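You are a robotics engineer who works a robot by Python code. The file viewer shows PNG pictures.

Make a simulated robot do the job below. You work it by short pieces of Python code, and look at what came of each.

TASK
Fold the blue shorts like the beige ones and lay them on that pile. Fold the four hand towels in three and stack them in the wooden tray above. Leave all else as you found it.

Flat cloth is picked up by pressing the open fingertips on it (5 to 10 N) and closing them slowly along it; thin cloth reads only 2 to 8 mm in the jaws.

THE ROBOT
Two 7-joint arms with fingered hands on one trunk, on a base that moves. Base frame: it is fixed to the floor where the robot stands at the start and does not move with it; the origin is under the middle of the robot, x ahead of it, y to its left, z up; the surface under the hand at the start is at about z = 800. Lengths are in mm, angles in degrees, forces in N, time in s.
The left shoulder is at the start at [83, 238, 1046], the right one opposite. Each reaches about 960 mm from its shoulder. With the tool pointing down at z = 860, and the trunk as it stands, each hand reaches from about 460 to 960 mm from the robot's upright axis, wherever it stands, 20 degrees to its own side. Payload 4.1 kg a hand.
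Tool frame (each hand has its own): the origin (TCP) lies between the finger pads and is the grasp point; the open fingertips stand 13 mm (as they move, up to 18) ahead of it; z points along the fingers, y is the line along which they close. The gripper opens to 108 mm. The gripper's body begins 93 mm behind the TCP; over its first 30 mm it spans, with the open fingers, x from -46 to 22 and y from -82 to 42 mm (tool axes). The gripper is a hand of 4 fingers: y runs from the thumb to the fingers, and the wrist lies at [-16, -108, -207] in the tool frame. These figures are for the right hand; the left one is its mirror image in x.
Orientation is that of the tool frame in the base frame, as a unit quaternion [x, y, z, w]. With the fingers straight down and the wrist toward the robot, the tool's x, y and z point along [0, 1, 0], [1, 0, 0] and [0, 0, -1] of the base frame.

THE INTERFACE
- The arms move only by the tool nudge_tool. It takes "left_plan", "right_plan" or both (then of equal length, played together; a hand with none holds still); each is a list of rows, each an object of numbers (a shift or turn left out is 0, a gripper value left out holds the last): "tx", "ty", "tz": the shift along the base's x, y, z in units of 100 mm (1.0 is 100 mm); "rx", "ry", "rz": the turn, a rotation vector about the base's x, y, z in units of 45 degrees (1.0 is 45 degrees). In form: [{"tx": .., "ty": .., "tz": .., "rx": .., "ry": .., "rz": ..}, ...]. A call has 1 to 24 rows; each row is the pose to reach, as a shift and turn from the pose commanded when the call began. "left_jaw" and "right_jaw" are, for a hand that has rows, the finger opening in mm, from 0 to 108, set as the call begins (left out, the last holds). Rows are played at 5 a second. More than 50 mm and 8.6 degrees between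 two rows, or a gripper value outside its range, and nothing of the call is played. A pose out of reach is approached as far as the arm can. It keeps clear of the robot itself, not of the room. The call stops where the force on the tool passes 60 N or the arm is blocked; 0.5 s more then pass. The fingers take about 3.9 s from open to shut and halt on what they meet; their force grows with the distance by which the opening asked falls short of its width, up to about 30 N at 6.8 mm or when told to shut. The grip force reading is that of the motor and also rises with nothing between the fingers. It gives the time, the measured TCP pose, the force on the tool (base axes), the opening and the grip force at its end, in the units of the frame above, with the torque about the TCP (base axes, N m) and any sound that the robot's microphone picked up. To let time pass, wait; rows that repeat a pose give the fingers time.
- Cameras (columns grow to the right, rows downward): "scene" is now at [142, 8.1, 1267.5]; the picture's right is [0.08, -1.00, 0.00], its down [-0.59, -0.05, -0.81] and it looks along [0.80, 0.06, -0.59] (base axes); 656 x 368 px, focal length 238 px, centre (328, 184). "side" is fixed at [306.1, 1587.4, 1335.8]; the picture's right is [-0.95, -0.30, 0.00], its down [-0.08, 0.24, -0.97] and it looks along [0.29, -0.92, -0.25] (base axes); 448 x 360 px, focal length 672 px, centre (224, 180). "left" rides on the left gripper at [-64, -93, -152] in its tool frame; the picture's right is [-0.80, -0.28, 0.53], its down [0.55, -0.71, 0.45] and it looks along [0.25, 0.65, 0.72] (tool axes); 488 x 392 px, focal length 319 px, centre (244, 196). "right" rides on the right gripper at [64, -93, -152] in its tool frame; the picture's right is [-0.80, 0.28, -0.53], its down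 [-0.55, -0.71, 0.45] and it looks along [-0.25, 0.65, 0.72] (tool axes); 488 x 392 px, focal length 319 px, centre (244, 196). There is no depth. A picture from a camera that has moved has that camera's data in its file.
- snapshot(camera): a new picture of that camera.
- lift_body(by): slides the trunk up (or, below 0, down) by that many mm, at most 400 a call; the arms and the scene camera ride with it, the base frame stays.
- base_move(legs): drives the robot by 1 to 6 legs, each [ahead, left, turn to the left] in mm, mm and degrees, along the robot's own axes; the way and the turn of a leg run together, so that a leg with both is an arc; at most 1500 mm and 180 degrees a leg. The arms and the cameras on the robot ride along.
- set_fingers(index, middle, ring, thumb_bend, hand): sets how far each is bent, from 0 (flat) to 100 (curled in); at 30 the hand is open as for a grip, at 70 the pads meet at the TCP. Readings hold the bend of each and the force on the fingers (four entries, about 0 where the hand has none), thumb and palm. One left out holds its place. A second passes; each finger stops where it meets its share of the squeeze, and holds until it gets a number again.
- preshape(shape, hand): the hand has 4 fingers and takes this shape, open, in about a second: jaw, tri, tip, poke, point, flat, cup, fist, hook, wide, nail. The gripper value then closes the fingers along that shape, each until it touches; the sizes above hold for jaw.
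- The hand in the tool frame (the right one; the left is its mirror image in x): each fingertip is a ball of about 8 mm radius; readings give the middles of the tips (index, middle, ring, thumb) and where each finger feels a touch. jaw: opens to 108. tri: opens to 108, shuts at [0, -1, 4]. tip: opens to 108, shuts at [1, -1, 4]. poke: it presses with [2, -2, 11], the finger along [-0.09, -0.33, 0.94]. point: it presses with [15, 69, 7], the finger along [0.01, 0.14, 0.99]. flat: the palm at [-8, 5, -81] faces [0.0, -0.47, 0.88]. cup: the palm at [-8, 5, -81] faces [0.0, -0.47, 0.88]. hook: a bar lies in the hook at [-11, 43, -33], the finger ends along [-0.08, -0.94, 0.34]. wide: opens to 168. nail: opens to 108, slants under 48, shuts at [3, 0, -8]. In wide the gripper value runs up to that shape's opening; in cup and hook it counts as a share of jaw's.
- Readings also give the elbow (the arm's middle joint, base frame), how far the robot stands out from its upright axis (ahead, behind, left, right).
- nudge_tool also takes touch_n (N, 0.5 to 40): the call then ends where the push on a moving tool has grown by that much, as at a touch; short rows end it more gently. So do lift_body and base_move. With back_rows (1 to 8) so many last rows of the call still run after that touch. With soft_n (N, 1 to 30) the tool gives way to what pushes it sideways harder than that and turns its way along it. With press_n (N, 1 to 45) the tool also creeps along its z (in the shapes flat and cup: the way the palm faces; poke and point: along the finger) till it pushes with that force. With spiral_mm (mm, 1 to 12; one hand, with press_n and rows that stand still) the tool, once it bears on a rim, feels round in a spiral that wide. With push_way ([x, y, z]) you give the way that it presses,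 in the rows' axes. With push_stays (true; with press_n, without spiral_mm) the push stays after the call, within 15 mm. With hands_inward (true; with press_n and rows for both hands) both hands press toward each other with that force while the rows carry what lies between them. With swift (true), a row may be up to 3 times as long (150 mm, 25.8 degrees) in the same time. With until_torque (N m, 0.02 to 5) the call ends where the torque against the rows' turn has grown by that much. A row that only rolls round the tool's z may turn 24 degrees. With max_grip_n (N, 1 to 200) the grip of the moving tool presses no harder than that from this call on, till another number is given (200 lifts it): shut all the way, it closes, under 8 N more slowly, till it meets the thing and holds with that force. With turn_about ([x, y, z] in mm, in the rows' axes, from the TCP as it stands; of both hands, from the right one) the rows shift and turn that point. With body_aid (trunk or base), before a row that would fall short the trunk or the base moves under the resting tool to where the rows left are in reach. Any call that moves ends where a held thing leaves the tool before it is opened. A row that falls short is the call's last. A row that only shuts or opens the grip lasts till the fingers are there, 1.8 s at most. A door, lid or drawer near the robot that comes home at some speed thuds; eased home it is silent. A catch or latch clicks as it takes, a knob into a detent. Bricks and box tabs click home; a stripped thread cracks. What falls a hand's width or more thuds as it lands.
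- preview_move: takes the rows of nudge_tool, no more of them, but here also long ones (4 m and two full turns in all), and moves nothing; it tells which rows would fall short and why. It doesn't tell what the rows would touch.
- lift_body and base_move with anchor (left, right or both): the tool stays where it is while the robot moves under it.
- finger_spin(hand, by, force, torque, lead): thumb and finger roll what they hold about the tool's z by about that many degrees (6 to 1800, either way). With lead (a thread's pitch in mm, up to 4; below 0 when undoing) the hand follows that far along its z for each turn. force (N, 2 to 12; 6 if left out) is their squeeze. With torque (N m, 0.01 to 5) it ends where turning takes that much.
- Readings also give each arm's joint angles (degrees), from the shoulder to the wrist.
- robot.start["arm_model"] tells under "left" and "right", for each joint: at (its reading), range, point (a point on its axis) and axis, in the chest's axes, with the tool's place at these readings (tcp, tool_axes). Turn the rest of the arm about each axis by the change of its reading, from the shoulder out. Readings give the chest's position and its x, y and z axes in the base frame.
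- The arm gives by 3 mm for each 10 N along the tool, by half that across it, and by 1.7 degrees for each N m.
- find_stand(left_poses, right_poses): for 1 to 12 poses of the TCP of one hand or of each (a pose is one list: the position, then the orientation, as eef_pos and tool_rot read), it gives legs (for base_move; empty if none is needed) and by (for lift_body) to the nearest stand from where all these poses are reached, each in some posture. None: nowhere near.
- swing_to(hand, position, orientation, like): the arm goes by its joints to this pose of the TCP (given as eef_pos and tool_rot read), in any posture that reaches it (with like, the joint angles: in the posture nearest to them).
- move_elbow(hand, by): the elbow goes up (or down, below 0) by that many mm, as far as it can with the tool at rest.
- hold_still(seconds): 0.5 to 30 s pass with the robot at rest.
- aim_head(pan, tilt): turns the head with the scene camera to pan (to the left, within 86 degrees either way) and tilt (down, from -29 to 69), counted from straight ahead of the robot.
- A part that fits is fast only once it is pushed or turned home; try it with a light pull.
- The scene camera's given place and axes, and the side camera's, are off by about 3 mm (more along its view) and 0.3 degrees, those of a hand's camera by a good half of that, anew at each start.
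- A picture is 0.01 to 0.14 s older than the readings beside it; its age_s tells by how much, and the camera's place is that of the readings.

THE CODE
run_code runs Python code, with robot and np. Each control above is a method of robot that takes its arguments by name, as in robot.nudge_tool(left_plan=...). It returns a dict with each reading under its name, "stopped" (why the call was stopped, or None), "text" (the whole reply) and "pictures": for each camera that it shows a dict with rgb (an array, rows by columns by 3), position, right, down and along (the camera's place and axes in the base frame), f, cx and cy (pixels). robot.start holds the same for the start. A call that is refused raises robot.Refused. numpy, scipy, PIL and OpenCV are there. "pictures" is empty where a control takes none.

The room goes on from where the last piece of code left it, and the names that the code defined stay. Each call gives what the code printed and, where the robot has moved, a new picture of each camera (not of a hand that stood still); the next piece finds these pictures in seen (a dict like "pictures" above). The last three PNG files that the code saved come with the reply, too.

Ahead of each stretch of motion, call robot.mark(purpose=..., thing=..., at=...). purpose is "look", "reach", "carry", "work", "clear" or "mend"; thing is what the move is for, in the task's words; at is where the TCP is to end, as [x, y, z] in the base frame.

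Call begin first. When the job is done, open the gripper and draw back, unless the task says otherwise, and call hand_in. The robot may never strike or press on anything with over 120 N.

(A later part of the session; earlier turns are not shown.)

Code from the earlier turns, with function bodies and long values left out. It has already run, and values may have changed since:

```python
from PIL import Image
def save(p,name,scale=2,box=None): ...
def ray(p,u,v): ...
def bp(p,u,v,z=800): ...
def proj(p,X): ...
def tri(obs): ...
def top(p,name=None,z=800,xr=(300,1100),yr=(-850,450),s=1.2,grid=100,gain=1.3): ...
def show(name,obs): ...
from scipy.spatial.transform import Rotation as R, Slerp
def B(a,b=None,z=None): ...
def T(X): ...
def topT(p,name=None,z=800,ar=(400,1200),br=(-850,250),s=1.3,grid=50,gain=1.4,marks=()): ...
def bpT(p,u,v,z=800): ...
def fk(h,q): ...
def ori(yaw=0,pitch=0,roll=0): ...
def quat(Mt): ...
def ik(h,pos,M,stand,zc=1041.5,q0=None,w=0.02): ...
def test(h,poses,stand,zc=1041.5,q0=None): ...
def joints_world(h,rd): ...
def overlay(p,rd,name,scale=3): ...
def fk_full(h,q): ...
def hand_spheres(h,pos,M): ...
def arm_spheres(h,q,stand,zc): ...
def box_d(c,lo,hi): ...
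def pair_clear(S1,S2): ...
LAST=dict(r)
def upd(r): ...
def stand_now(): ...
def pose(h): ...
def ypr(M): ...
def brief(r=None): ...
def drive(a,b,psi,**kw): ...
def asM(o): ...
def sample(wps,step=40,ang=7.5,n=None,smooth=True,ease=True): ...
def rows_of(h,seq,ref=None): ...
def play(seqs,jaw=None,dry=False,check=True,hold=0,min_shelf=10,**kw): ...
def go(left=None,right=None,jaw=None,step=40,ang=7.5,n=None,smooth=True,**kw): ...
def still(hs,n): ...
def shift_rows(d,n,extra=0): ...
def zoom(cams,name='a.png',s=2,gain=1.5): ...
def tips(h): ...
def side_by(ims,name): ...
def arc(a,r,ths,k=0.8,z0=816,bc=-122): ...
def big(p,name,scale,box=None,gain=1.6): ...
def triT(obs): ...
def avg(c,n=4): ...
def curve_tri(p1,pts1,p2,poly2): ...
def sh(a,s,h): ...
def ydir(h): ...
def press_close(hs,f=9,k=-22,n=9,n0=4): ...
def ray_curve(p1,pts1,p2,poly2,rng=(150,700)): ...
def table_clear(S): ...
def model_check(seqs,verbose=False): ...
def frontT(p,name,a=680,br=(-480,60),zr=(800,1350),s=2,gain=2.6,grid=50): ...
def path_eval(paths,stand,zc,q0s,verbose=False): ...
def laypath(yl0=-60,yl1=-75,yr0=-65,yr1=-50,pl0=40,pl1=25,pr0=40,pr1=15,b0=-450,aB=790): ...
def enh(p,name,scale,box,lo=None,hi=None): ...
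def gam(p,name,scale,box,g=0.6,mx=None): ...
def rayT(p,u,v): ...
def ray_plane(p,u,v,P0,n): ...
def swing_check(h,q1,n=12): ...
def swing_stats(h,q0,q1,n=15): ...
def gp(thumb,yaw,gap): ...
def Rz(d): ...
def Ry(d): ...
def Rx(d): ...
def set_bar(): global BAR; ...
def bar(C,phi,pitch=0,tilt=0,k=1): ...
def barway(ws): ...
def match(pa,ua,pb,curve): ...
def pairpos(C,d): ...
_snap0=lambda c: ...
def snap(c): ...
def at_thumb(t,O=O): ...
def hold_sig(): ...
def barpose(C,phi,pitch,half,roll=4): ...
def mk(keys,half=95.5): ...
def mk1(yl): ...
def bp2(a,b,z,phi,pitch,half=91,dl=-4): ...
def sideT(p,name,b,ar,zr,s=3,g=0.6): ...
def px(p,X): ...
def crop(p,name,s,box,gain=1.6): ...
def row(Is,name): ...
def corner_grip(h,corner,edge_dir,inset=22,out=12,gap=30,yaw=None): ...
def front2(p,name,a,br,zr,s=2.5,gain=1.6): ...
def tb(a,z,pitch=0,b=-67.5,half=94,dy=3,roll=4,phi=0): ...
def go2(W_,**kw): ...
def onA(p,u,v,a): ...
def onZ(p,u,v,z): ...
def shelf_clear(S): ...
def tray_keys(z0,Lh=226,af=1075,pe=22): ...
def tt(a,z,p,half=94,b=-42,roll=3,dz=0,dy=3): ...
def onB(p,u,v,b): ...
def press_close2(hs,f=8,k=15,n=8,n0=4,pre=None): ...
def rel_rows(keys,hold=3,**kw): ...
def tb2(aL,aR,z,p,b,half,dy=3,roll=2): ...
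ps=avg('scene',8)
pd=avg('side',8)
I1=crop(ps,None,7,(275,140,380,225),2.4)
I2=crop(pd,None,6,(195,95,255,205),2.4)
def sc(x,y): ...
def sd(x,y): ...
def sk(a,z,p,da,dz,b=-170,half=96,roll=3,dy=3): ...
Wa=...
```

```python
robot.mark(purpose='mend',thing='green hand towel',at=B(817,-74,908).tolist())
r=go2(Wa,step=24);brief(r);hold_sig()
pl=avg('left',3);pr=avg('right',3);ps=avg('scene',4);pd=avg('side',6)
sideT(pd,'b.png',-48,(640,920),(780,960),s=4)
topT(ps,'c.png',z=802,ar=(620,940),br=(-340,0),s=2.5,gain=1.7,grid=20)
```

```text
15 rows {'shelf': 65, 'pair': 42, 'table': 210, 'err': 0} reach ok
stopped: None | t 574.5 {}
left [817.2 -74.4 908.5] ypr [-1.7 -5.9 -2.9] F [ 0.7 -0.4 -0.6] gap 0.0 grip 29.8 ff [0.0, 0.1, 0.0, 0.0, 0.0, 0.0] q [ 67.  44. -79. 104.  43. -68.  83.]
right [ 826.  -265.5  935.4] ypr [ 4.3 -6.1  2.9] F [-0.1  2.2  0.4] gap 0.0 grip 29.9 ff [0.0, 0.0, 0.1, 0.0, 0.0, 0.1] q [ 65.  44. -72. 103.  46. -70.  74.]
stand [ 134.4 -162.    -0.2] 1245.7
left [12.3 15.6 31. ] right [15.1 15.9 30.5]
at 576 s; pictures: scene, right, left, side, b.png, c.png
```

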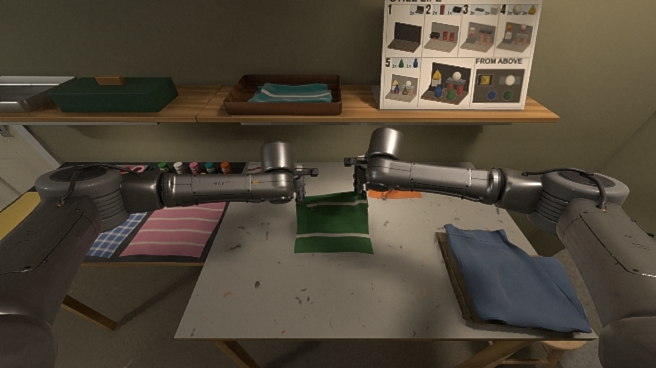

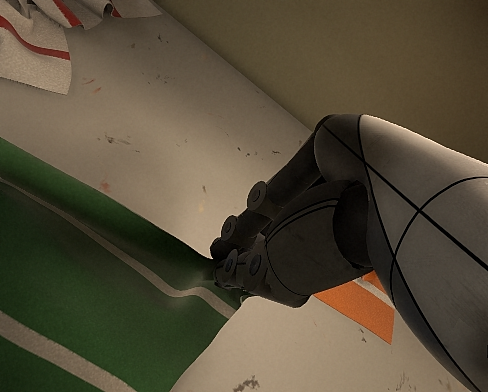

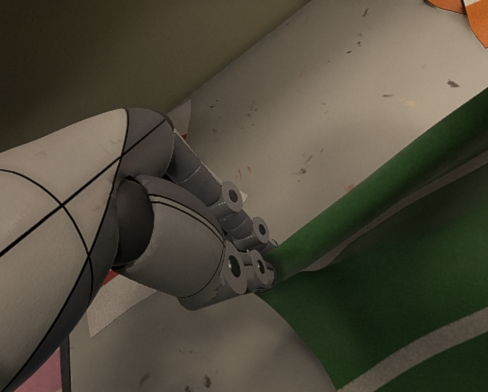

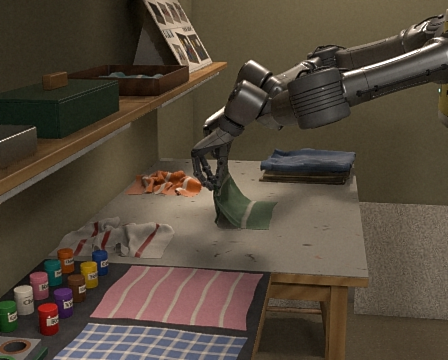

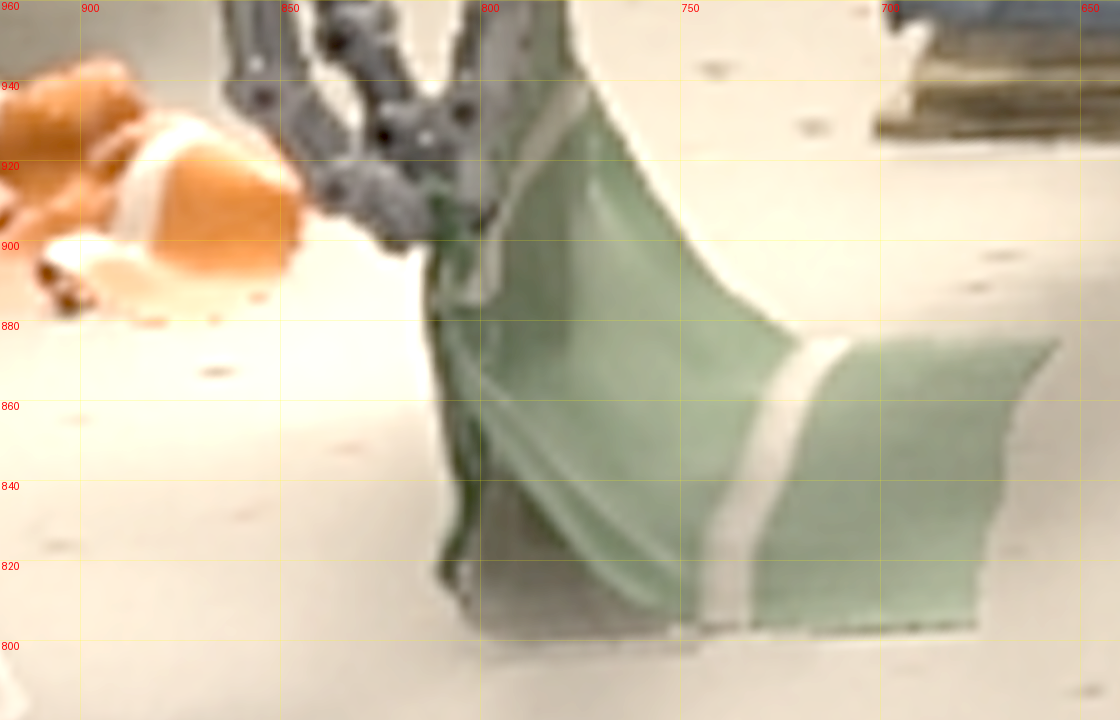

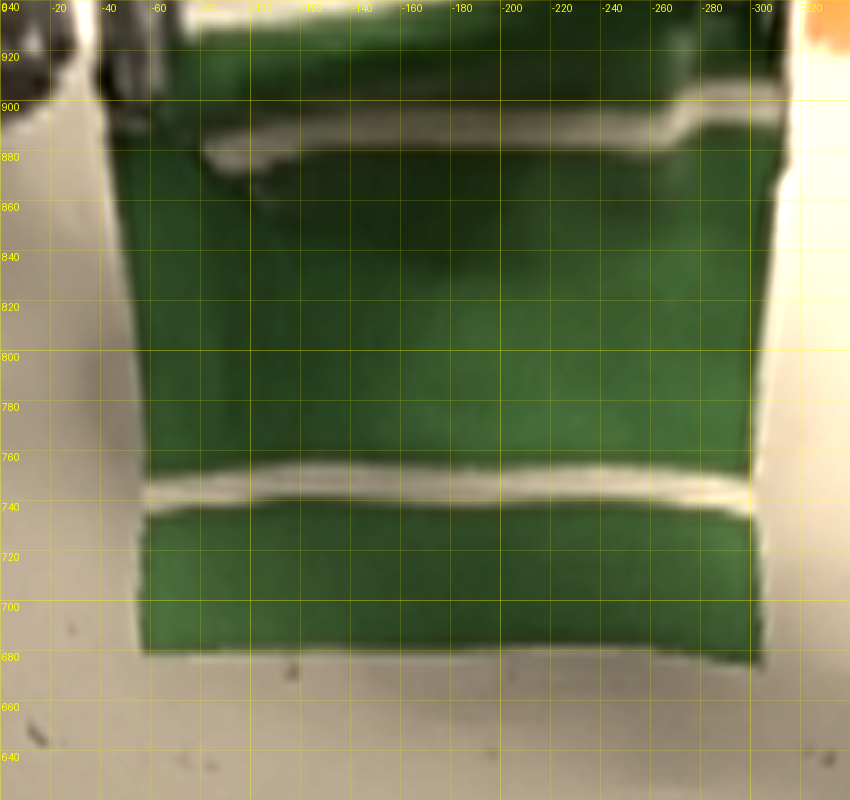

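```python
def two(aL,zL,aR,zR,p,b=-170,half=95,roll=3,dy=3):
    return sk((aL+aR)/2,(zL+zR)/2,p,aR-aL,zR-zL,b=b,half=half,roll=roll,dy=dy)
robot.mark(purpose='mend',thing='green hand towel',at=B(856,-75,829).tolist())
Wb=[two(819,905,846,909,-7),two(816,882,846,884,-8),two(820,866,851,868,-10),two(838,847,869,849,-13),two(856,830,886,831,-15)]
r=go2(Wb,step=16);brief(r);hold_sig()
pl=avg('left',3);pr=avg('right',3);ps=avg('scene',4);pd=avg('side',6)
sideT(pd,'b.png',-52,(660,940),(780,900),s=4)
I1=topT(pl,None,z=803,ar=(700,960),br=(-340,-20),s=2,gain=1.6,grid=20)
I2=topT(pr,None,z=803,ar=(700,960),br=(-340,-20),s=2,gain=1.6,grid=20)
row([I1,I2],'a.png')
```

```text
8 rows {'shelf': 30, 'pair': 39, 'table': 137, 'err': 0} reach ok
stopped: None | t 577.9 {}
left [855.6 -75.1 829.9] ypr [  1.6 -15.   -2.9] F [ 0.8 -1.4  0. ] gap 0.0 grip 29.9 ff [0.0, 0.0, 0.0, 0.1, 0.0, 0.1] q [ 66.  34. -81.  82.  54. -62.  73.]
right [ 886.2 -265.1  831.1] ypr [  7.6 -14.5   3.3] F [ 0.7  2.2 -0.4] gap 0.0 grip 30.6 ff [0.1, 0.0, 0.0, 0.0, 0.2, 0.0] q [ 65.  32. -75.  73.  58. -59.  53.]
stand [ 134.4 -162.    -0.2] 1245.5
left [14.7 17.2 31. ] right [13.9 14.5 29.9]
at 578 s; pictures: scene, right, left, side, b.png, a.png
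```

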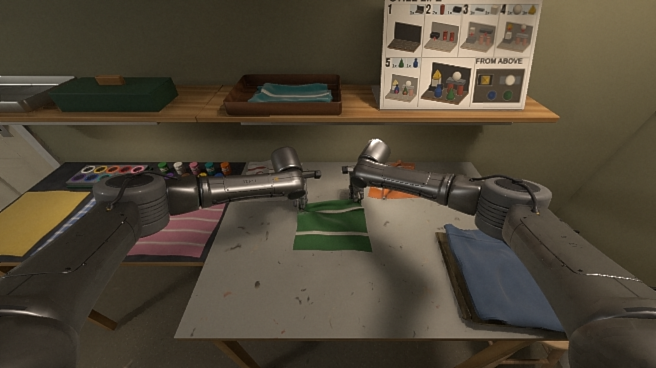

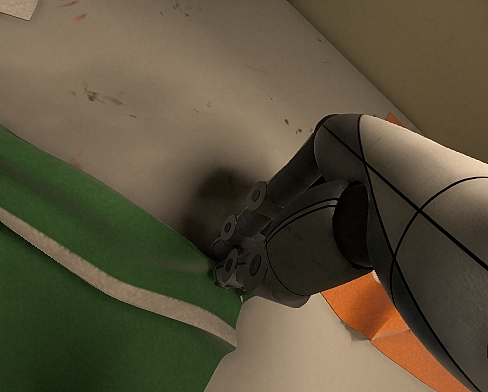

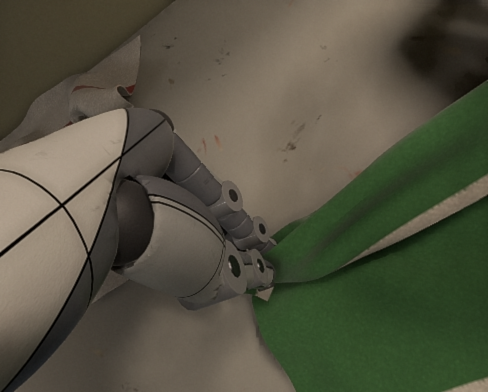

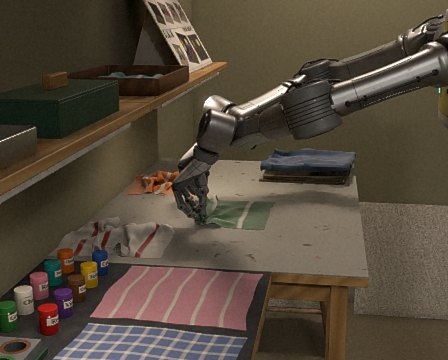

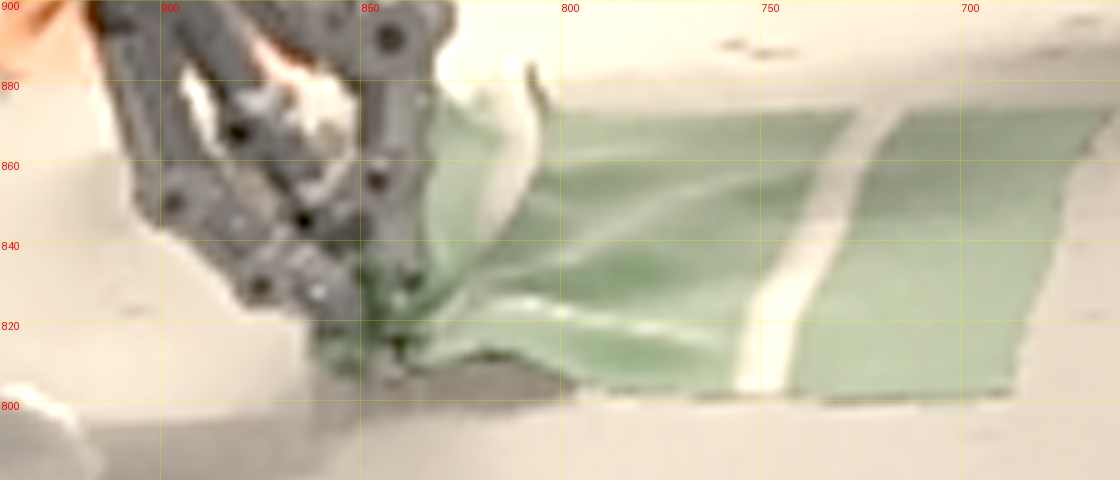

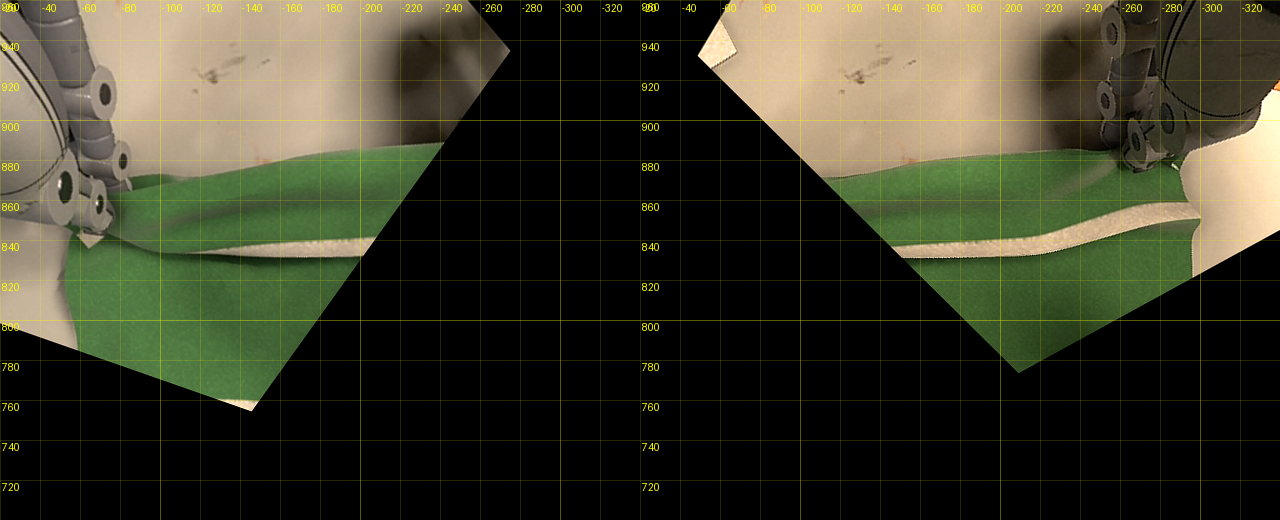

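```python
robot.mark(purpose='clear',thing='green hand towel',at=B(815,-80,880).tolist())
seq=rel_rows([two(857,838,887,839,-14),two(856,862,882,863,-9),two(838,880,852,880,-3,b=-174),two(812,882,814,882,1,b=-177)],hold=3,step=14)
r=play(seq,jaw=34);brief(r)
pl=avg('left',3);pr=avg('right',3);ps=avg('scene',4);pd=avg('side',6)
sideT(pd,'b.png',-55,(660,940),(780,900),s=4)
I1=topT(pl,None,z=803,ar=(680,960),br=(-340,-20),s=2,gain=1.6,grid=20)
I2=topT(pr,None,z=803,ar=(680,960),br=(-340,-20),s=2,gain=1.6,grid=20)
row([I1,I2],'a.png')
row([Image.fromarray(np.clip(pl['rgb']*1.7,0,255).astype(np.uint8)).resize((683,549)),Image.fromarray(np.clip(pr['rgb']*1.7,0,255).astype(np.uint8)).resize((683,549))],'c.png')
```

```text
11 rows {'shelf': 26, 'pair': 38, 'table': 136, 'err': 0} reach ok
stopped: None | t 581.5 {}
left [812.6 -82.3 881.4] ypr [-2.8  1.  -3.1] F [ 1.7 -1.1  0.3] gap 33.6 grip 0.0 ff [0.0, 0.0, 0.1, 0.0, 0.0, 0.0] q [ 62.  42. -81. 104.  29. -66.  88.]
right [ 814.  -272.1  882. ] ypr [3.4 1.  2.7] F [2.2 0.4 1. ] gap 34.2 grip 0.0 ff [0.0, 0.0, 0.0, 0.0, 0.0, 0.1] q [ 57.  44. -75. 105.  29. -67.  81.]
stand [ 134.5 -162.    -0.2] 1246.4
at 582 s; pictures: scene, right, left, side, b.png, a.png, c.png
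```

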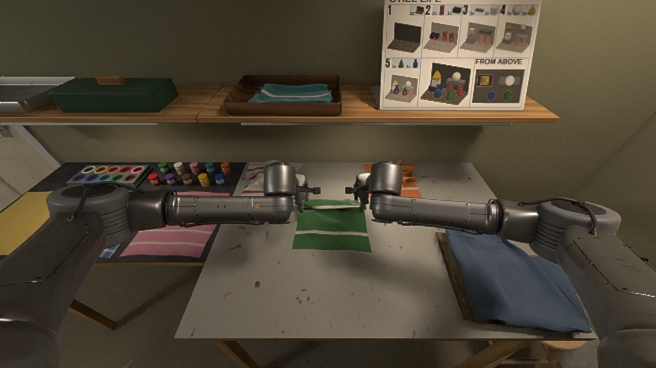

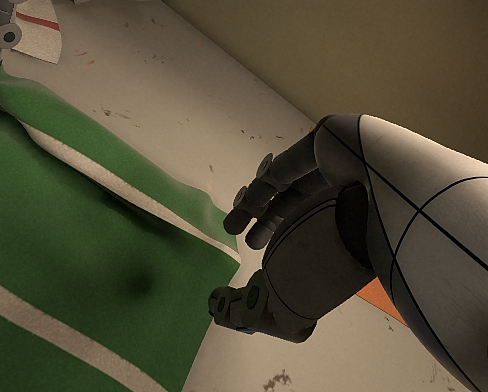

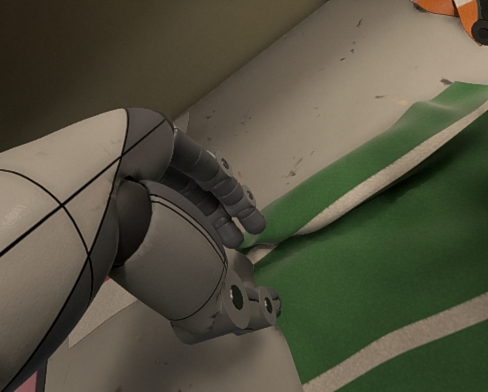

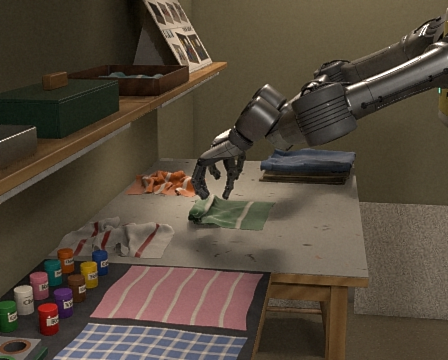

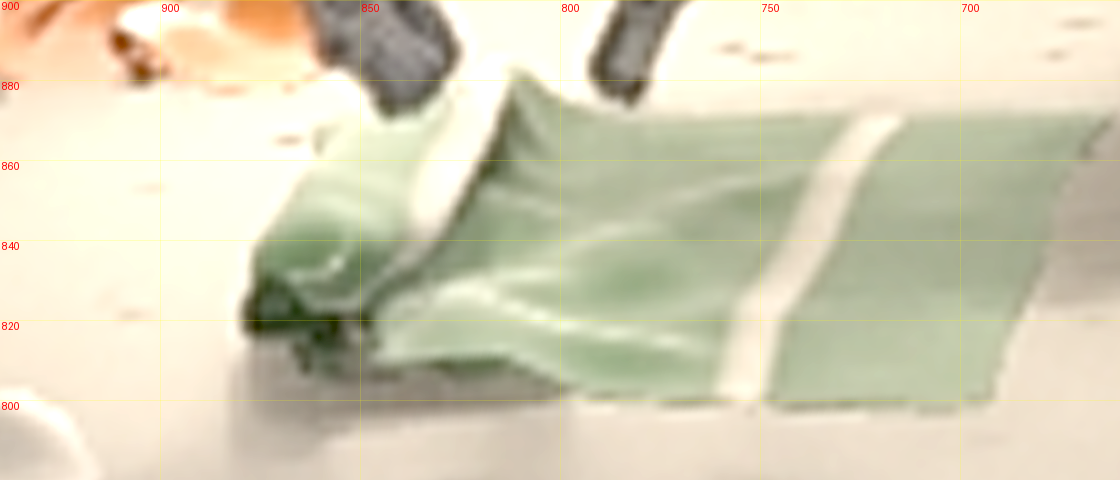

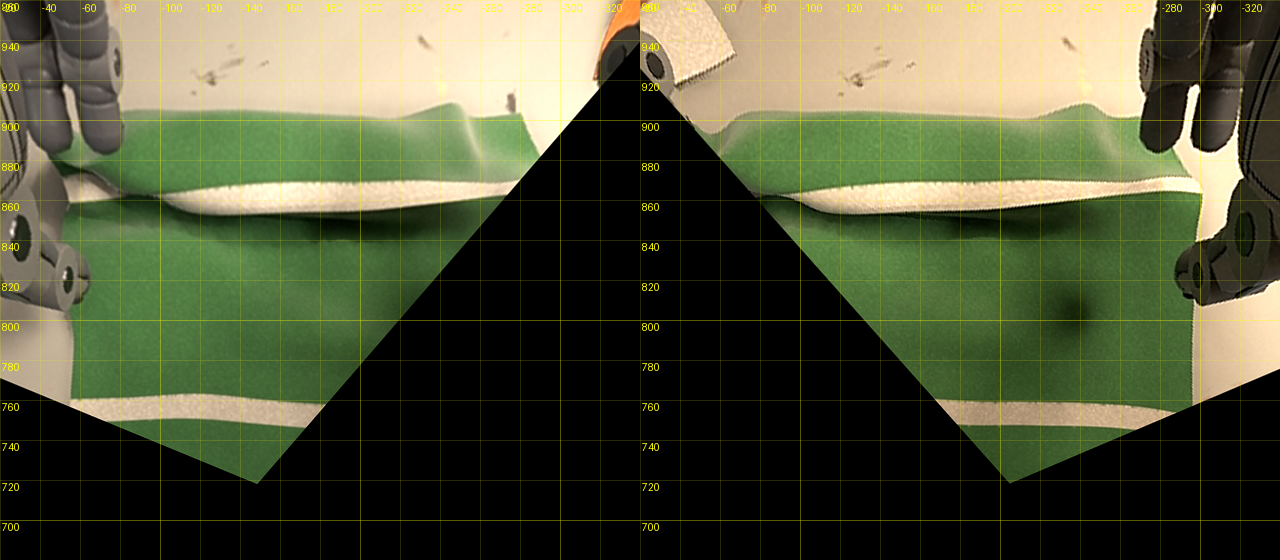

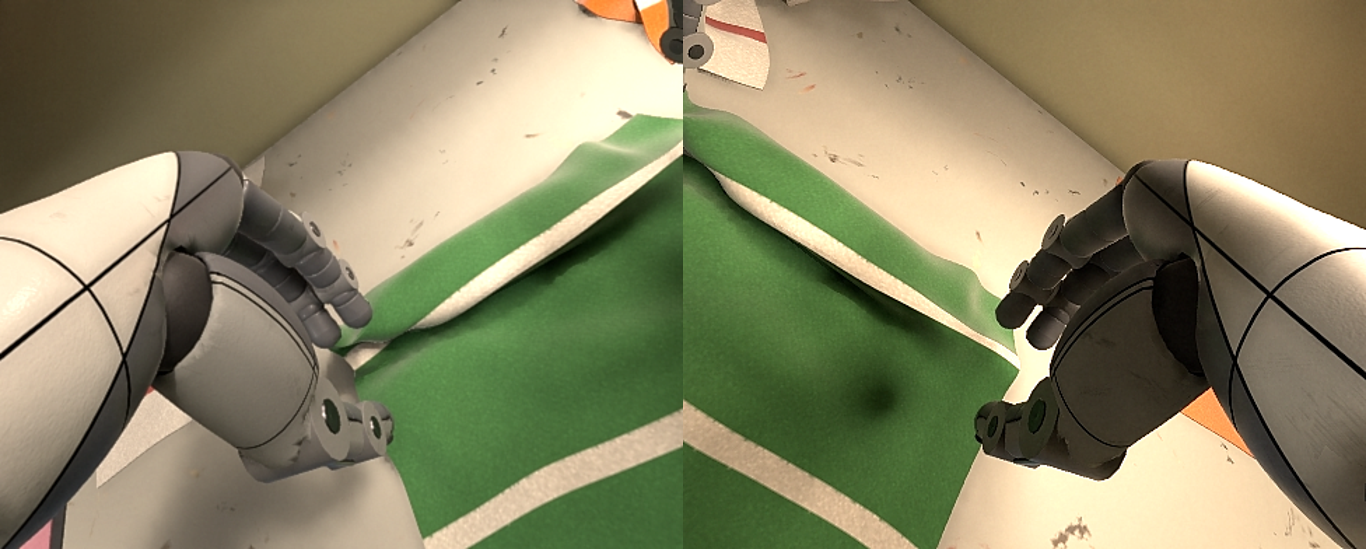

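```python
pd=avg('side',16)
I=crop(pd,None,14,(180,190,280,236),1.9);I.save('a.png')
ps=avg('scene',10)
crop(ps,'b.png',11,(280,190,390,260),1.9)
```

```text
at 582 s; pictures: a.png, b.png
```

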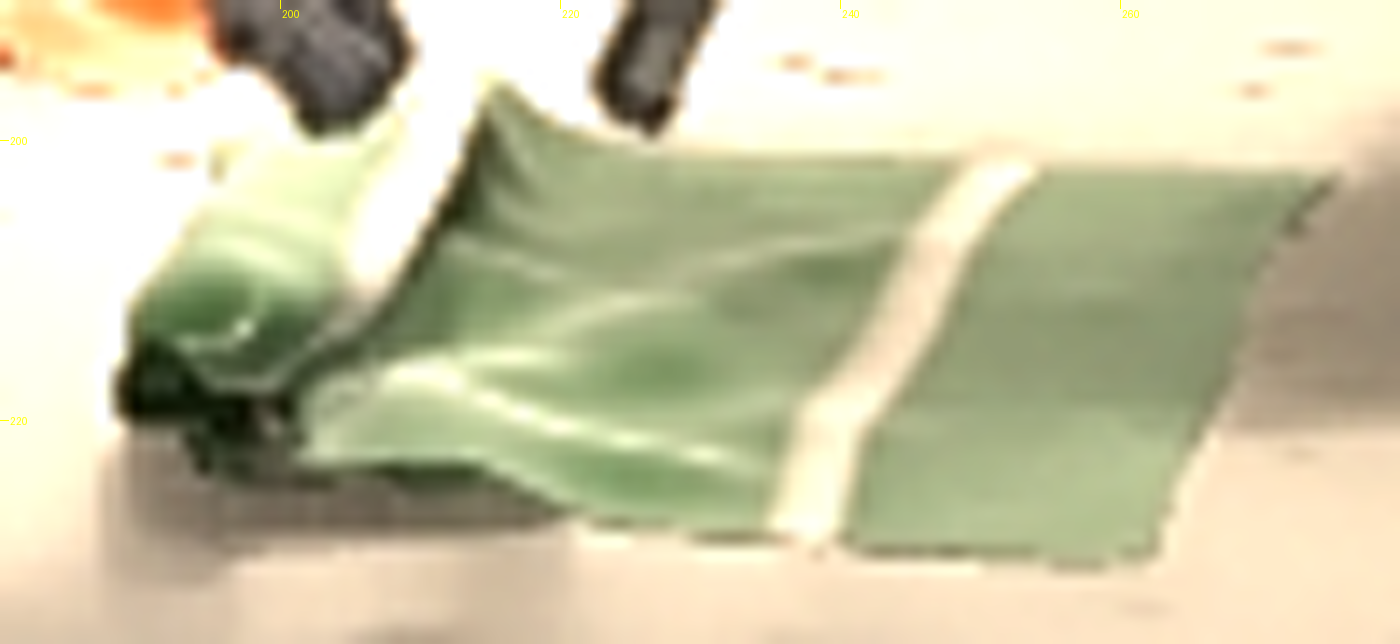

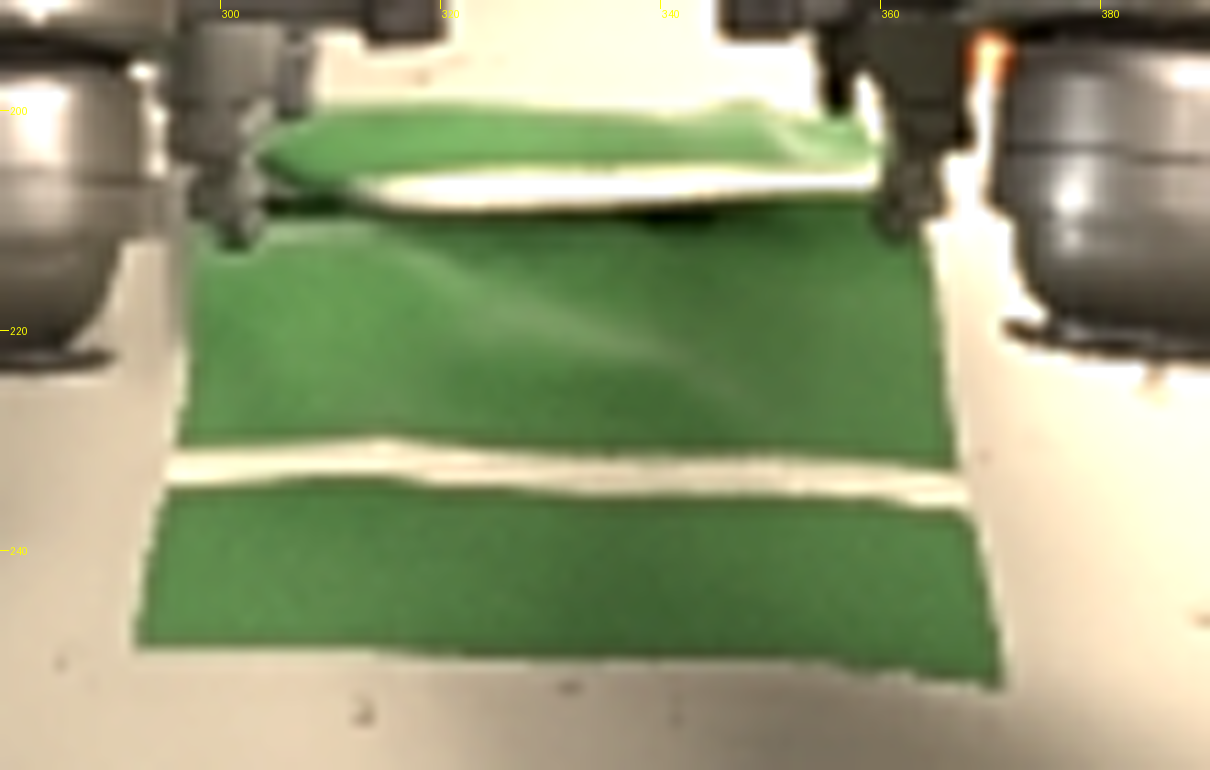

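```python
def sc2(x,y): return (280+x/11,190+y/11)
for nm,uv in dict(L=(134,650),Lm=(240,650),M=(560,658),Rm=(900,672),R=(1005,690),sL=(165,466),sR=(968,494)).items(): print(nm,np.round(bpT(ps,*sc2(*uv),802),1))
def sd2(x,y): return (180+x/14,190+y/14)
print('side L',np.round(onB(pd,*sd2(1157,555),-55),1),'R',np.round(onB(pd,*sd2(1340,175),-302),1))
print('tri',triT([(ps,*sc2(134,650)),(pd,*sd2(1157,555))]),triT([(ps,*sc2(1005,690)),(pd,*sd2(1340,175))]))
```

```text
L [692.9 -49.3 802. ]
Lm [692.8 -80.  802. ]
M [ 689.8 -172.4  802. ]
Rm [ 684.8 -269.9  802. ]
R [ 678.9 -299.3  802. ]
sL [757.5 -51.9 802. ]
sR [ 746.1 -297.3  802. ]
side L [692. -55. 800.] R [ 679. -302.  799.]
tri (array([691.9, -49.4, 802.4]), [array([-0. ,  0.2]), array([-0.2, -0.1])]) (array([ 679.3, -299.5,  800. ]), [array([0. , 0.2]), array([-0.2, -0.1])])
at 582 s; pictures: none, as the robot has not moved
```

```python
gl=gp((699.5,-73),-3,34);gr=gp((691,-277),1,34);print(gl,gr)
oL=ori(-3,2,-1.5);oR=ori(1,2,1.5)
WL=[((762,-77,874),oL),((gl[0]+3,gl[1],846),oL),((gl[0],gl[1],817),oL)]
WR=[((758,-275,874),oR),((gr[0]+3,gr[1],846),oR),((gr[0],gr[1],817),oR)]
go(left=WL,right=WR,dry=True)
def test(W):
    go2(W,step=45,ang=8,dry=True)
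for a0,p in [(640,15),(640,25),(610,25),(670,15)]:
    print(a0,p);test([tb(740,900,3,b=-180,half=99),tb(720,1030,p*.6,b=-180,half=99),tb(a0,1145,p,b=-180,half=99),tb(a0+60,1075,p*.7,b=-180,half=99),tb(a0+200,935,0,b=-180,half=99)])
print([ (j['range']) for j in robot.start['arm_model']['right']['joints']] if 'joints' in robot.start['arm_model']['right'] else robot.start['arm_model']['right'].keys())
```

```text
[724.5 -74.3] [ 716.  -276.6]
4 rows {'shelf': 172, 'pair': 37, 'table': 113, 'err': 0} reach ok
640 15
19 rows {'shelf': 61, 'pair': 29, 'table': 175, 'err': 50} left hand would fall short: row 9, 10, 11 (row 9: joint 4, 6 at its end (1 is at the shoulder); short by 18.0 mm and 1.0 degrees; another posture of the arm reaches the last pose; with body_aid the robot looks for a place from which the rows are in reach)
right hand would fall short: row 9, 10, 11 (row 9: joint 4, 6 at its end (1 is at the shoulder); short by 24.0 mm and 1.0 degrees; another posture of the arm reaches the last pose; with body_aid the robot looks for a place from which the rows are in reach)
left fingertips at the last pose, as now bent (base frame): [[867.0, 42.0, 931.0], [866.0, 60.0, 931.0], [864.0, 79.0, 934.0], [817.0, 48.0, 933.0]]
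right fingertips at the last pose, as now bent (base frame): [[895.0, -134.0, 932.0], [898.0, -152.0, 930.0], [904.0, -170.0, 933.0], [848.0, -155.0, 932.0]]
640 25
19 rows {'shelf': 62, 'pair': 14, 'table': 89, 'err': 15} left hand would fall short: row 9, 10, 11 (row 9: joint 4, 6 at its end (1 is at the shoulder); short by 22.0 mm and 1.0 degrees; another posture of the arm reaches the last pose; with body_aid the robot looks for a place from which the rows are in reach)
right hand would fall short: row 9, 10, 11 (row 9: joint 4, 6 at its end (1 is at the shoulder); short by 26.0 mm and 1.0 degrees; another posture of the arm reaches the last pose; with body_aid the robot looks for a place from which the rows are in reach)
left fingertips at the last pose, as now bent (base frame): [[867.0, 42.0, 931.0], [866.0, 60.0, 931.0], [864.0, 79.0, 934.0], [817.0, 48.0, 933.0]]
right fingertips at the last pose, as now bent (base frame): [[895.0, -134.0, 932.0], [898.0, -152.0, 930.0], [904.0, -170.0, 933.0], [848.0, -155.0, 932.0]]
610 25
19 rows {'shelf': 81, 'pair': -10, 'table': 79, 'err': 36} left hand would fall short: row 9, 10, 11, 12 (row 9: joint 4, 6 at its end (1 is at the shoulder); short by 40.0 mm and 2.0 degrees; another posture of the arm reaches the last pose; with body_aid the robot looks for a place from which the rows are in reach)
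right hand would fall short: row 9, 10, 11, 12 (row 9: joint 4, 6 at its end (1 is at the shoulder); short by 43.0 mm and 2.0 degrees; another posture of the arm reaches the last pose; with body_aid the robot looks for a place from which the rows are in reach)
left fingertips at the last pose, as now bent (base frame): [[837.0, 38.0, 931.0], [836.0, 56.0, 931.0], [835.0, 75.0, 934.0], [787.0, 44.0, 933.0]]
right fingertips at the last pose, as now bent (base frame): [[865.0, -138.0, 932.0], [869.0, -157.0, 930.0], [874.0, -174.0, 933.0], [818.0, -159.0, 932.0]]
670 15
18 rows {'shelf': 44, 'pair': 46, 'table': 189, 'err': 17} right hand would fall short: row 9, 10 (row 9: joint 4, 6 at its end (1 is at the shoulder); short by 9.0 mm and 0.0 degrees; another posture of the arm reaches the last pose; with body_aid the robot looks for a place from which the rows are in reach)
left fingertips at the last pose, as now bent (base frame): [[897.0, 47.0, 931.0], [896.0, 65.0, 931.0], [894.0, 84.0, 934.0], [847.0, 53.0, 933.0]]
right fingertips at the last pose, as now bent (base frame): [[924.0, -129.0, 932.0], [928.0, -148.0, 930.0], [934.0, -165.0, 933.0], [877.0, -150.0, 932.0]]
dict_keys(['at', 'range', 'point', 'axis', 'slides', 'tcp', 'tool_axes'])
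at 582 s; pictures: scene, side
```

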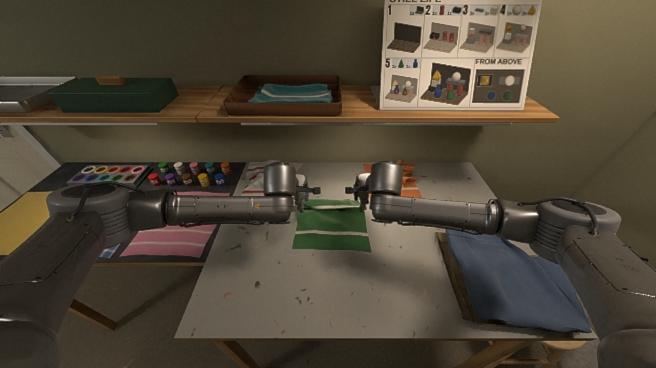

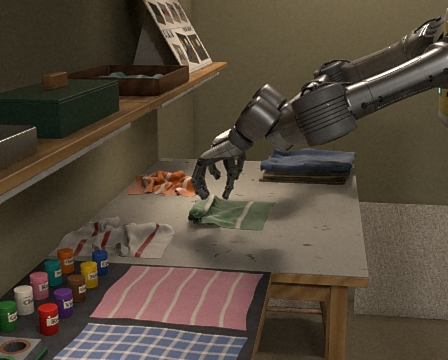

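```python
q0s={h:LAST[h+'_joint angles'] for h in('left','right')}
def pe(W,stand,zc,verbose=False,sub=3):
    P={'left':[],'right':[]}
    for i,w in enumerate(W):
        for k,h in enumerate(('left','right')):
            if i>0:
                for s in np.arange(1,sub)/sub:
                    p0,M0=W[i-1][k];p1,M1=w[k]
                    P[h].append((p0*(1-s)+p1*s,Slerp([0,1],R.from_matrix([M0,M1]))(s).as_matrix()))
            P[h].append(w[k])
    return path_eval(P,stand,zc,q0s,verbose)
for st_,zc_ in [((100,-44,0),1370),((100,-44,0),1330),((80,-44,0),1370)]:
  print(st_,zc_)
  for a0 in (580,600,620):
    W=[tt(690,1150,8,half=99),tt(a0,1140,8,half=99),tt(a0+60,1075,4,half=99),tt(a0+200,935,0,half=99),tt(a0+280,850,0,half=99)]
    print(' lay',a0,pe(W,st_,zc_),' pinch',pe([tt(a0+112,870,2,half=99),tt(a0+112,813,2,half=99,roll=1.5)],st_,zc_))
def tray_m(z0,Lh=232,an=958,half=97,b=-46):
    zr=max(z0,1185)
    K=[(800,zr+Lh-70,36),(845,zr+Lh+14,44),(930,zr+Lh+16,48),(an+2,z0+Lh+8,48),(an+14,z0+Lh-8,48),(an+40,z0+Lh-32,47),(an+85,z0+Lh-75,44),(an+122,z0+112,40),(an+128,z0+102,38),(an+102,z0+92,35),(an+62,z0+58,28),(an+18,z0+23,20)]
    return K
for z0 in (1172,1184,1196):
  for st_,zc_ in [((100,-44,0),1370),((120,-44,0),1370),((120,-44,0),1400)]:
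    print(z0,st_,zc_,pe([tt(*k,half=97,b=-46) for k in tray_m(z0)],st_,zc_,sub=2))
```

```text
(100, -44, 0) 1370
 lay 580 {'err': 1, 'jm': 3, 'body': 207, 'shelf': 99, 'pair': 25, 'table': 147}  pinch {'err': 0, 'jm': 42, 'body': 394, 'shelf': 212, 'pair': 38, 'table': 109}
 lay 600 {'err': 10, 'jm': 3, 'body': 293, 'shelf': 81, 'pair': 46, 'table': 147}  pinch {'err': 0, 'jm': 45, 'body': 413, 'shelf': 198, 'pair': 38, 'table': 109}
 lay 620 {'err': 0, 'jm': 3, 'body': 307, 'shelf': 64, 'pair': 46, 'table': 147}  pinch {'err': 0, 'jm': 49, 'body': 430, 'shelf': 184, 'pair': 38, 'table': 109}
(100, -44, 0) 1330
 lay 580 {'err': 46, 'jm': 3, 'body': 305, 'shelf': 99, 'pair': 31, 'table': 147}  pinch {'err': 0, 'jm': 36, 'body': 393, 'shelf': 212, 'pair': 38, 'table': 109}
 lay 600 {'err': 28, 'jm': 3, 'body': 309, 'shelf': 81, 'pair': 37, 'table': 147}  pinch {'err': 0, 'jm': 39, 'body': 412, 'shelf': 198, 'pair': 38, 'table': 109}
 lay 620 {'err': 10, 'jm': 3, 'body': 314, 'shelf': 64, 'pair': 43, 'table': 147}  pinch {'err': 0, 'jm': 43, 'body': 431, 'shelf': 184, 'pair': 38, 'table': 109}
(80, -44, 0) 1370
 lay 580 {'err': 10, 'jm': 3, 'body': 293, 'shelf': 99, 'pair': 46, 'table': 147}  pinch {'err': 0, 'jm': 45, 'body': 413, 'shelf': 212, 'pair': 38, 'table': 109}
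 lay 600 {'err': 0, 'jm': 3, 'body': 307, 'shelf': 81, 'pair': 46, 'table': 147}  pinch {'err': 0, 'jm': 49, 'body': 430, 'shelf': 198, 'pair': 38, 'table': 109}
 lay 620 {'err': 0, 'jm': 4, 'body': 333, 'shelf': 64, 'pair': 46, 'table': 147}  pinch {'err': 0, 'jm': 52, 'body': 446, 'shelf': 184, 'pair': 38, 'table': 109}
1172 (100, -44, 0) 1370 {'err': 0, 'jm': 21, 'body': 441, 'shelf': 28, 'pair': 38, 'table': 446}
1172 (120, -44, 0) 1370 {'err': 0, 'jm': 18, 'body': 422, 'shelf': 28, 'pair': 38, 'table': 445}
1172 (120, -44, 0) 1400 {'err': 0, 'jm': 18, 'body': 422, 'shelf': 28, 'pair': 38, 'table': 445}
1184 (100, -44, 0) 1370 {'err': 0, 'jm': 21, 'body': 441, 'shelf': 30, 'pair': 38, 'table': 458}
1184 (120, -44, 0) 1370 {'err': 0, 'jm': 18, 'body': 422, 'shelf': 30, 'pair': 38, 'table': 458}
1184 (120, -44, 0) 1400 {'err': 0, 'jm': 18, 'body': 422, 'shelf': 30, 'pair': 38, 'table': 457}
1196 (100, -44, 0) 1370 {'err': 0, 'jm': 21, 'body': 441, 'shelf': 19, 'pair': 38, 'table': 471}
1196 (120, -44, 0) 1370 {'err': 0, 'jm': 18, 'body': 422, 'shelf': 19, 'pair': 38, 'table': 470}
1196 (120, -44, 0) 1400 {'err': 0, 'jm': 18, 'body': 422, 'shelf': 19, 'pair': 38, 'table': 469}
at 582 s; pictures: none, as the robot has not moved
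```

```python
robot.mark(purpose='mend',thing='green hand towel',at=B(gl[0]+15,gl[1],814).tolist())
r=go(left=WL,right=WR,n=6);brief(r);print(np.round(tips('left')),np.round(tips('right')))
pl=avg('left',3);pr=avg('right',3)
row([crop(pl,None,3.2,(150,150,370,380),1.7),crop(pr,None,3.2,(118,150,338,380),1.7)],'a.png')
```

```text
6 rows {'shelf': 150, 'pair': 36, 'table': 113, 'err': 0} reach ok
stopped: None | t 583.2 {}
left [723.6 -73.6 817.3] ypr [-3.   2.  -1.5] F [1.2 0.4 1.2] gap 33.4 grip 0.0 ff [0.0, 0.1, 0.1, 0.0, 0.0, 0.0] q [ 53.  43. -86. 113.  14. -72.  96.]
right [ 715.4 -276.7  816.9] ypr [1.  1.5 1.6] F [-0.7  1.5  0.2] gap 34.2 grip 0.0 ff [0.0, 0.0, 0.0, 0.1, 0.0, 0.0] q [ 46.  45. -79. 115.  13. -74.  91.]
stand [ 134.5 -162.    -0.2] 1245.9
[[747. -84. 813.]
 [749. -65. 814.]
 [750. -47. 818.]
 [699. -70. 813.]] [[ 740. -268.  813.]
 [ 739. -286.  813.]
 [ 743. -305.  817.]
 [ 690. -279.  813.]]
at 583 s; pictures: scene, right, left, side, a.png
```

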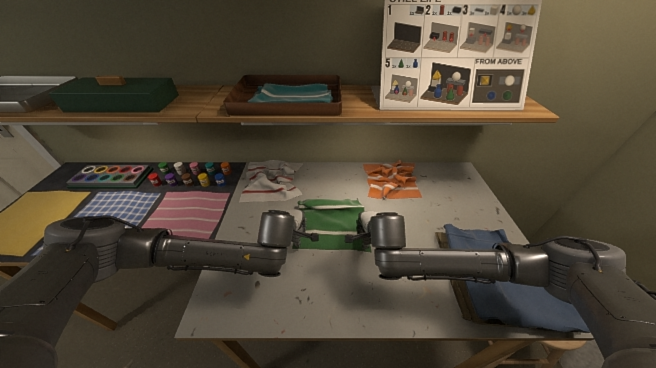

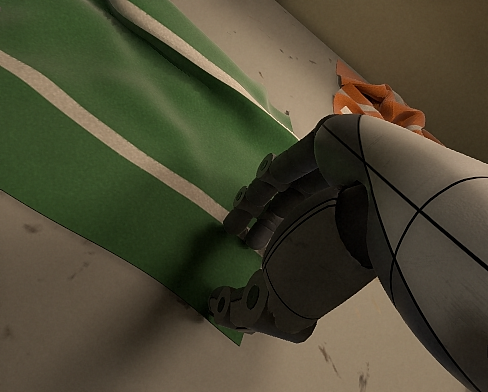

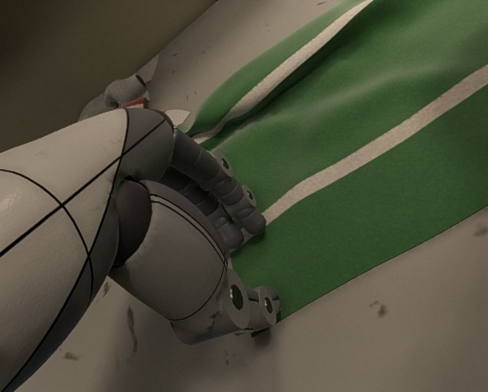

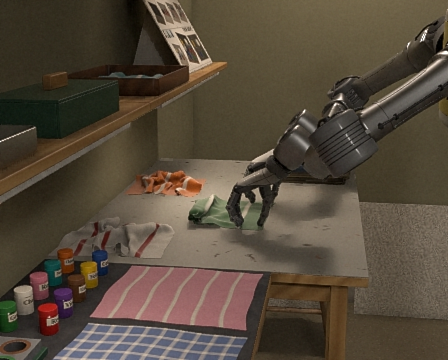

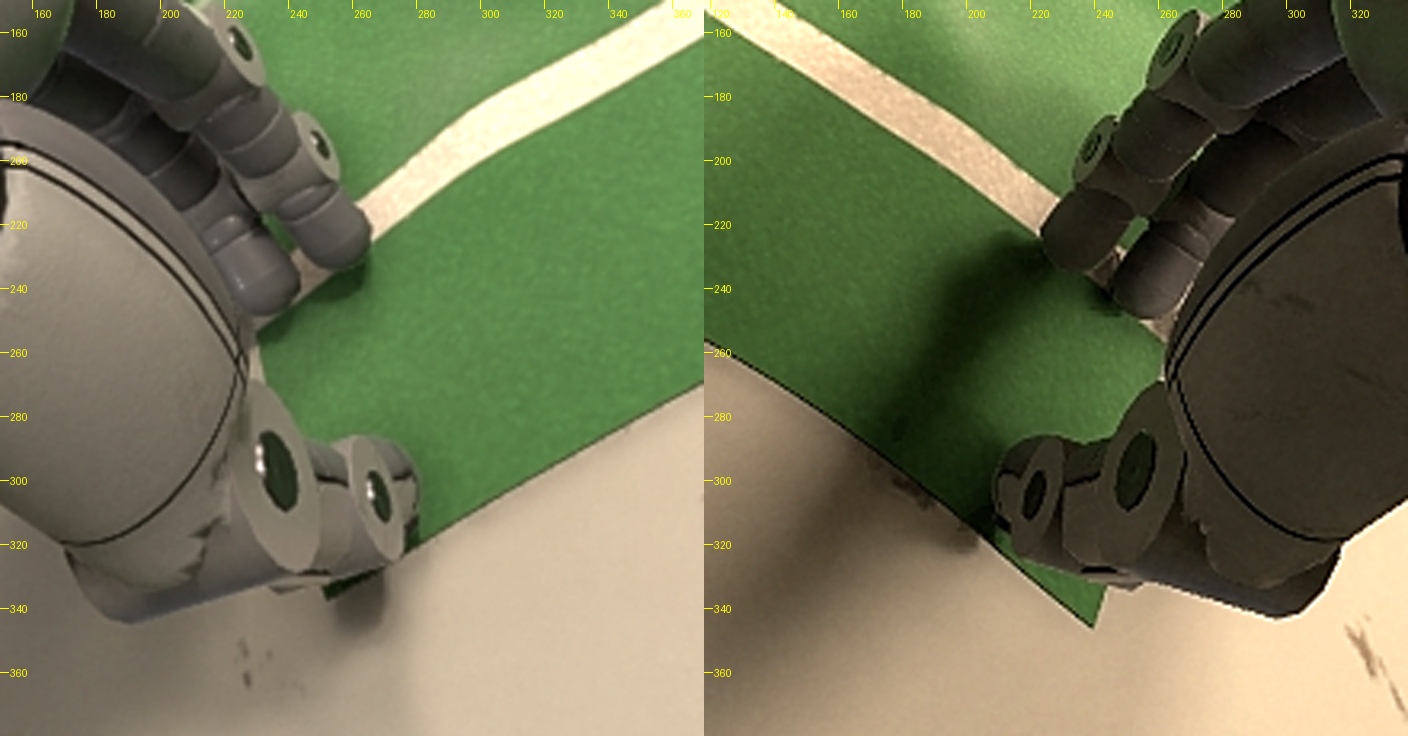

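```python
r=press_close2(['left','right'],f=8,k=15,n=8,n0=4,pre={'left':(1,-1,-1.5),'right':(1,0.5,-1.5)})
pl=avg('left',3);pr=avg('right',3)
row([crop(pl,None,3.2,(150,150,370,380),1.7),crop(pr,None,3.2,(118,150,338,380),1.7)],'a.png')
```

```text
stopped: None | t 584.3 {}
left [724.8 -75.5 813.5] ypr [-3.   1.8 -1.5] F [-1.2  2.6  7.9] gap 34.0 grip 0.0 ff [0.1, 0.0, 0.0, 0.0, 2.7, 0.0] q [ 53.  43. -86. 112.  14. -71.  96.]
right [ 716.5 -276.4  814. ] ypr [1.1 1.4 1.6] F [-1.4 -0.9  8.8] gap 36.1 grip 0.0 ff [0.1, 0.0, 0.1, 0.1, 0.1, 0.0] q [ 46.  44. -79. 114.  13. -73.  90.]
stand [ 134.4 -162.    -0.2] 1246.0
[array([[748., -86., 809.],
       [750., -67., 810.],
       [751., -49., 814.],
       [700., -72., 809.]]), array([[ 741., -267.,  810.],
       [ 742., -285.,  811.],
       [ 744., -304.,  814.],
       [ 691., -279.,  810.]])]
stopped: None | t 586.6 {}
left [739.  -76.3 813.6] ypr [-3.   1.8 -1.5] F [-0.8 -2.5  5.6] gap 0.0 grip 30.0 ff [0.0, 0.1, 0.0, 0.0, 0.0, 0.0] q [ 53.  42. -86. 110.  16. -70.  95.]
right [ 732.  -275.4  814.3] ypr [1.2 1.5 1.6] F [-1.5  2.4  6.8] gap 0.0 grip 30.2 ff [0.0, 0.1, 0.1, 0.1, 0.1, 0.0] q [ 47.  44. -79. 112.  14. -72.  89.]
stand [ 134.5 -162.    -0.2] 1245.8
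left [16.6 16.9 31. ] right [10.9 14.6 30.2]
at 590 s; pictures: scene, right, left, side, a.png
```

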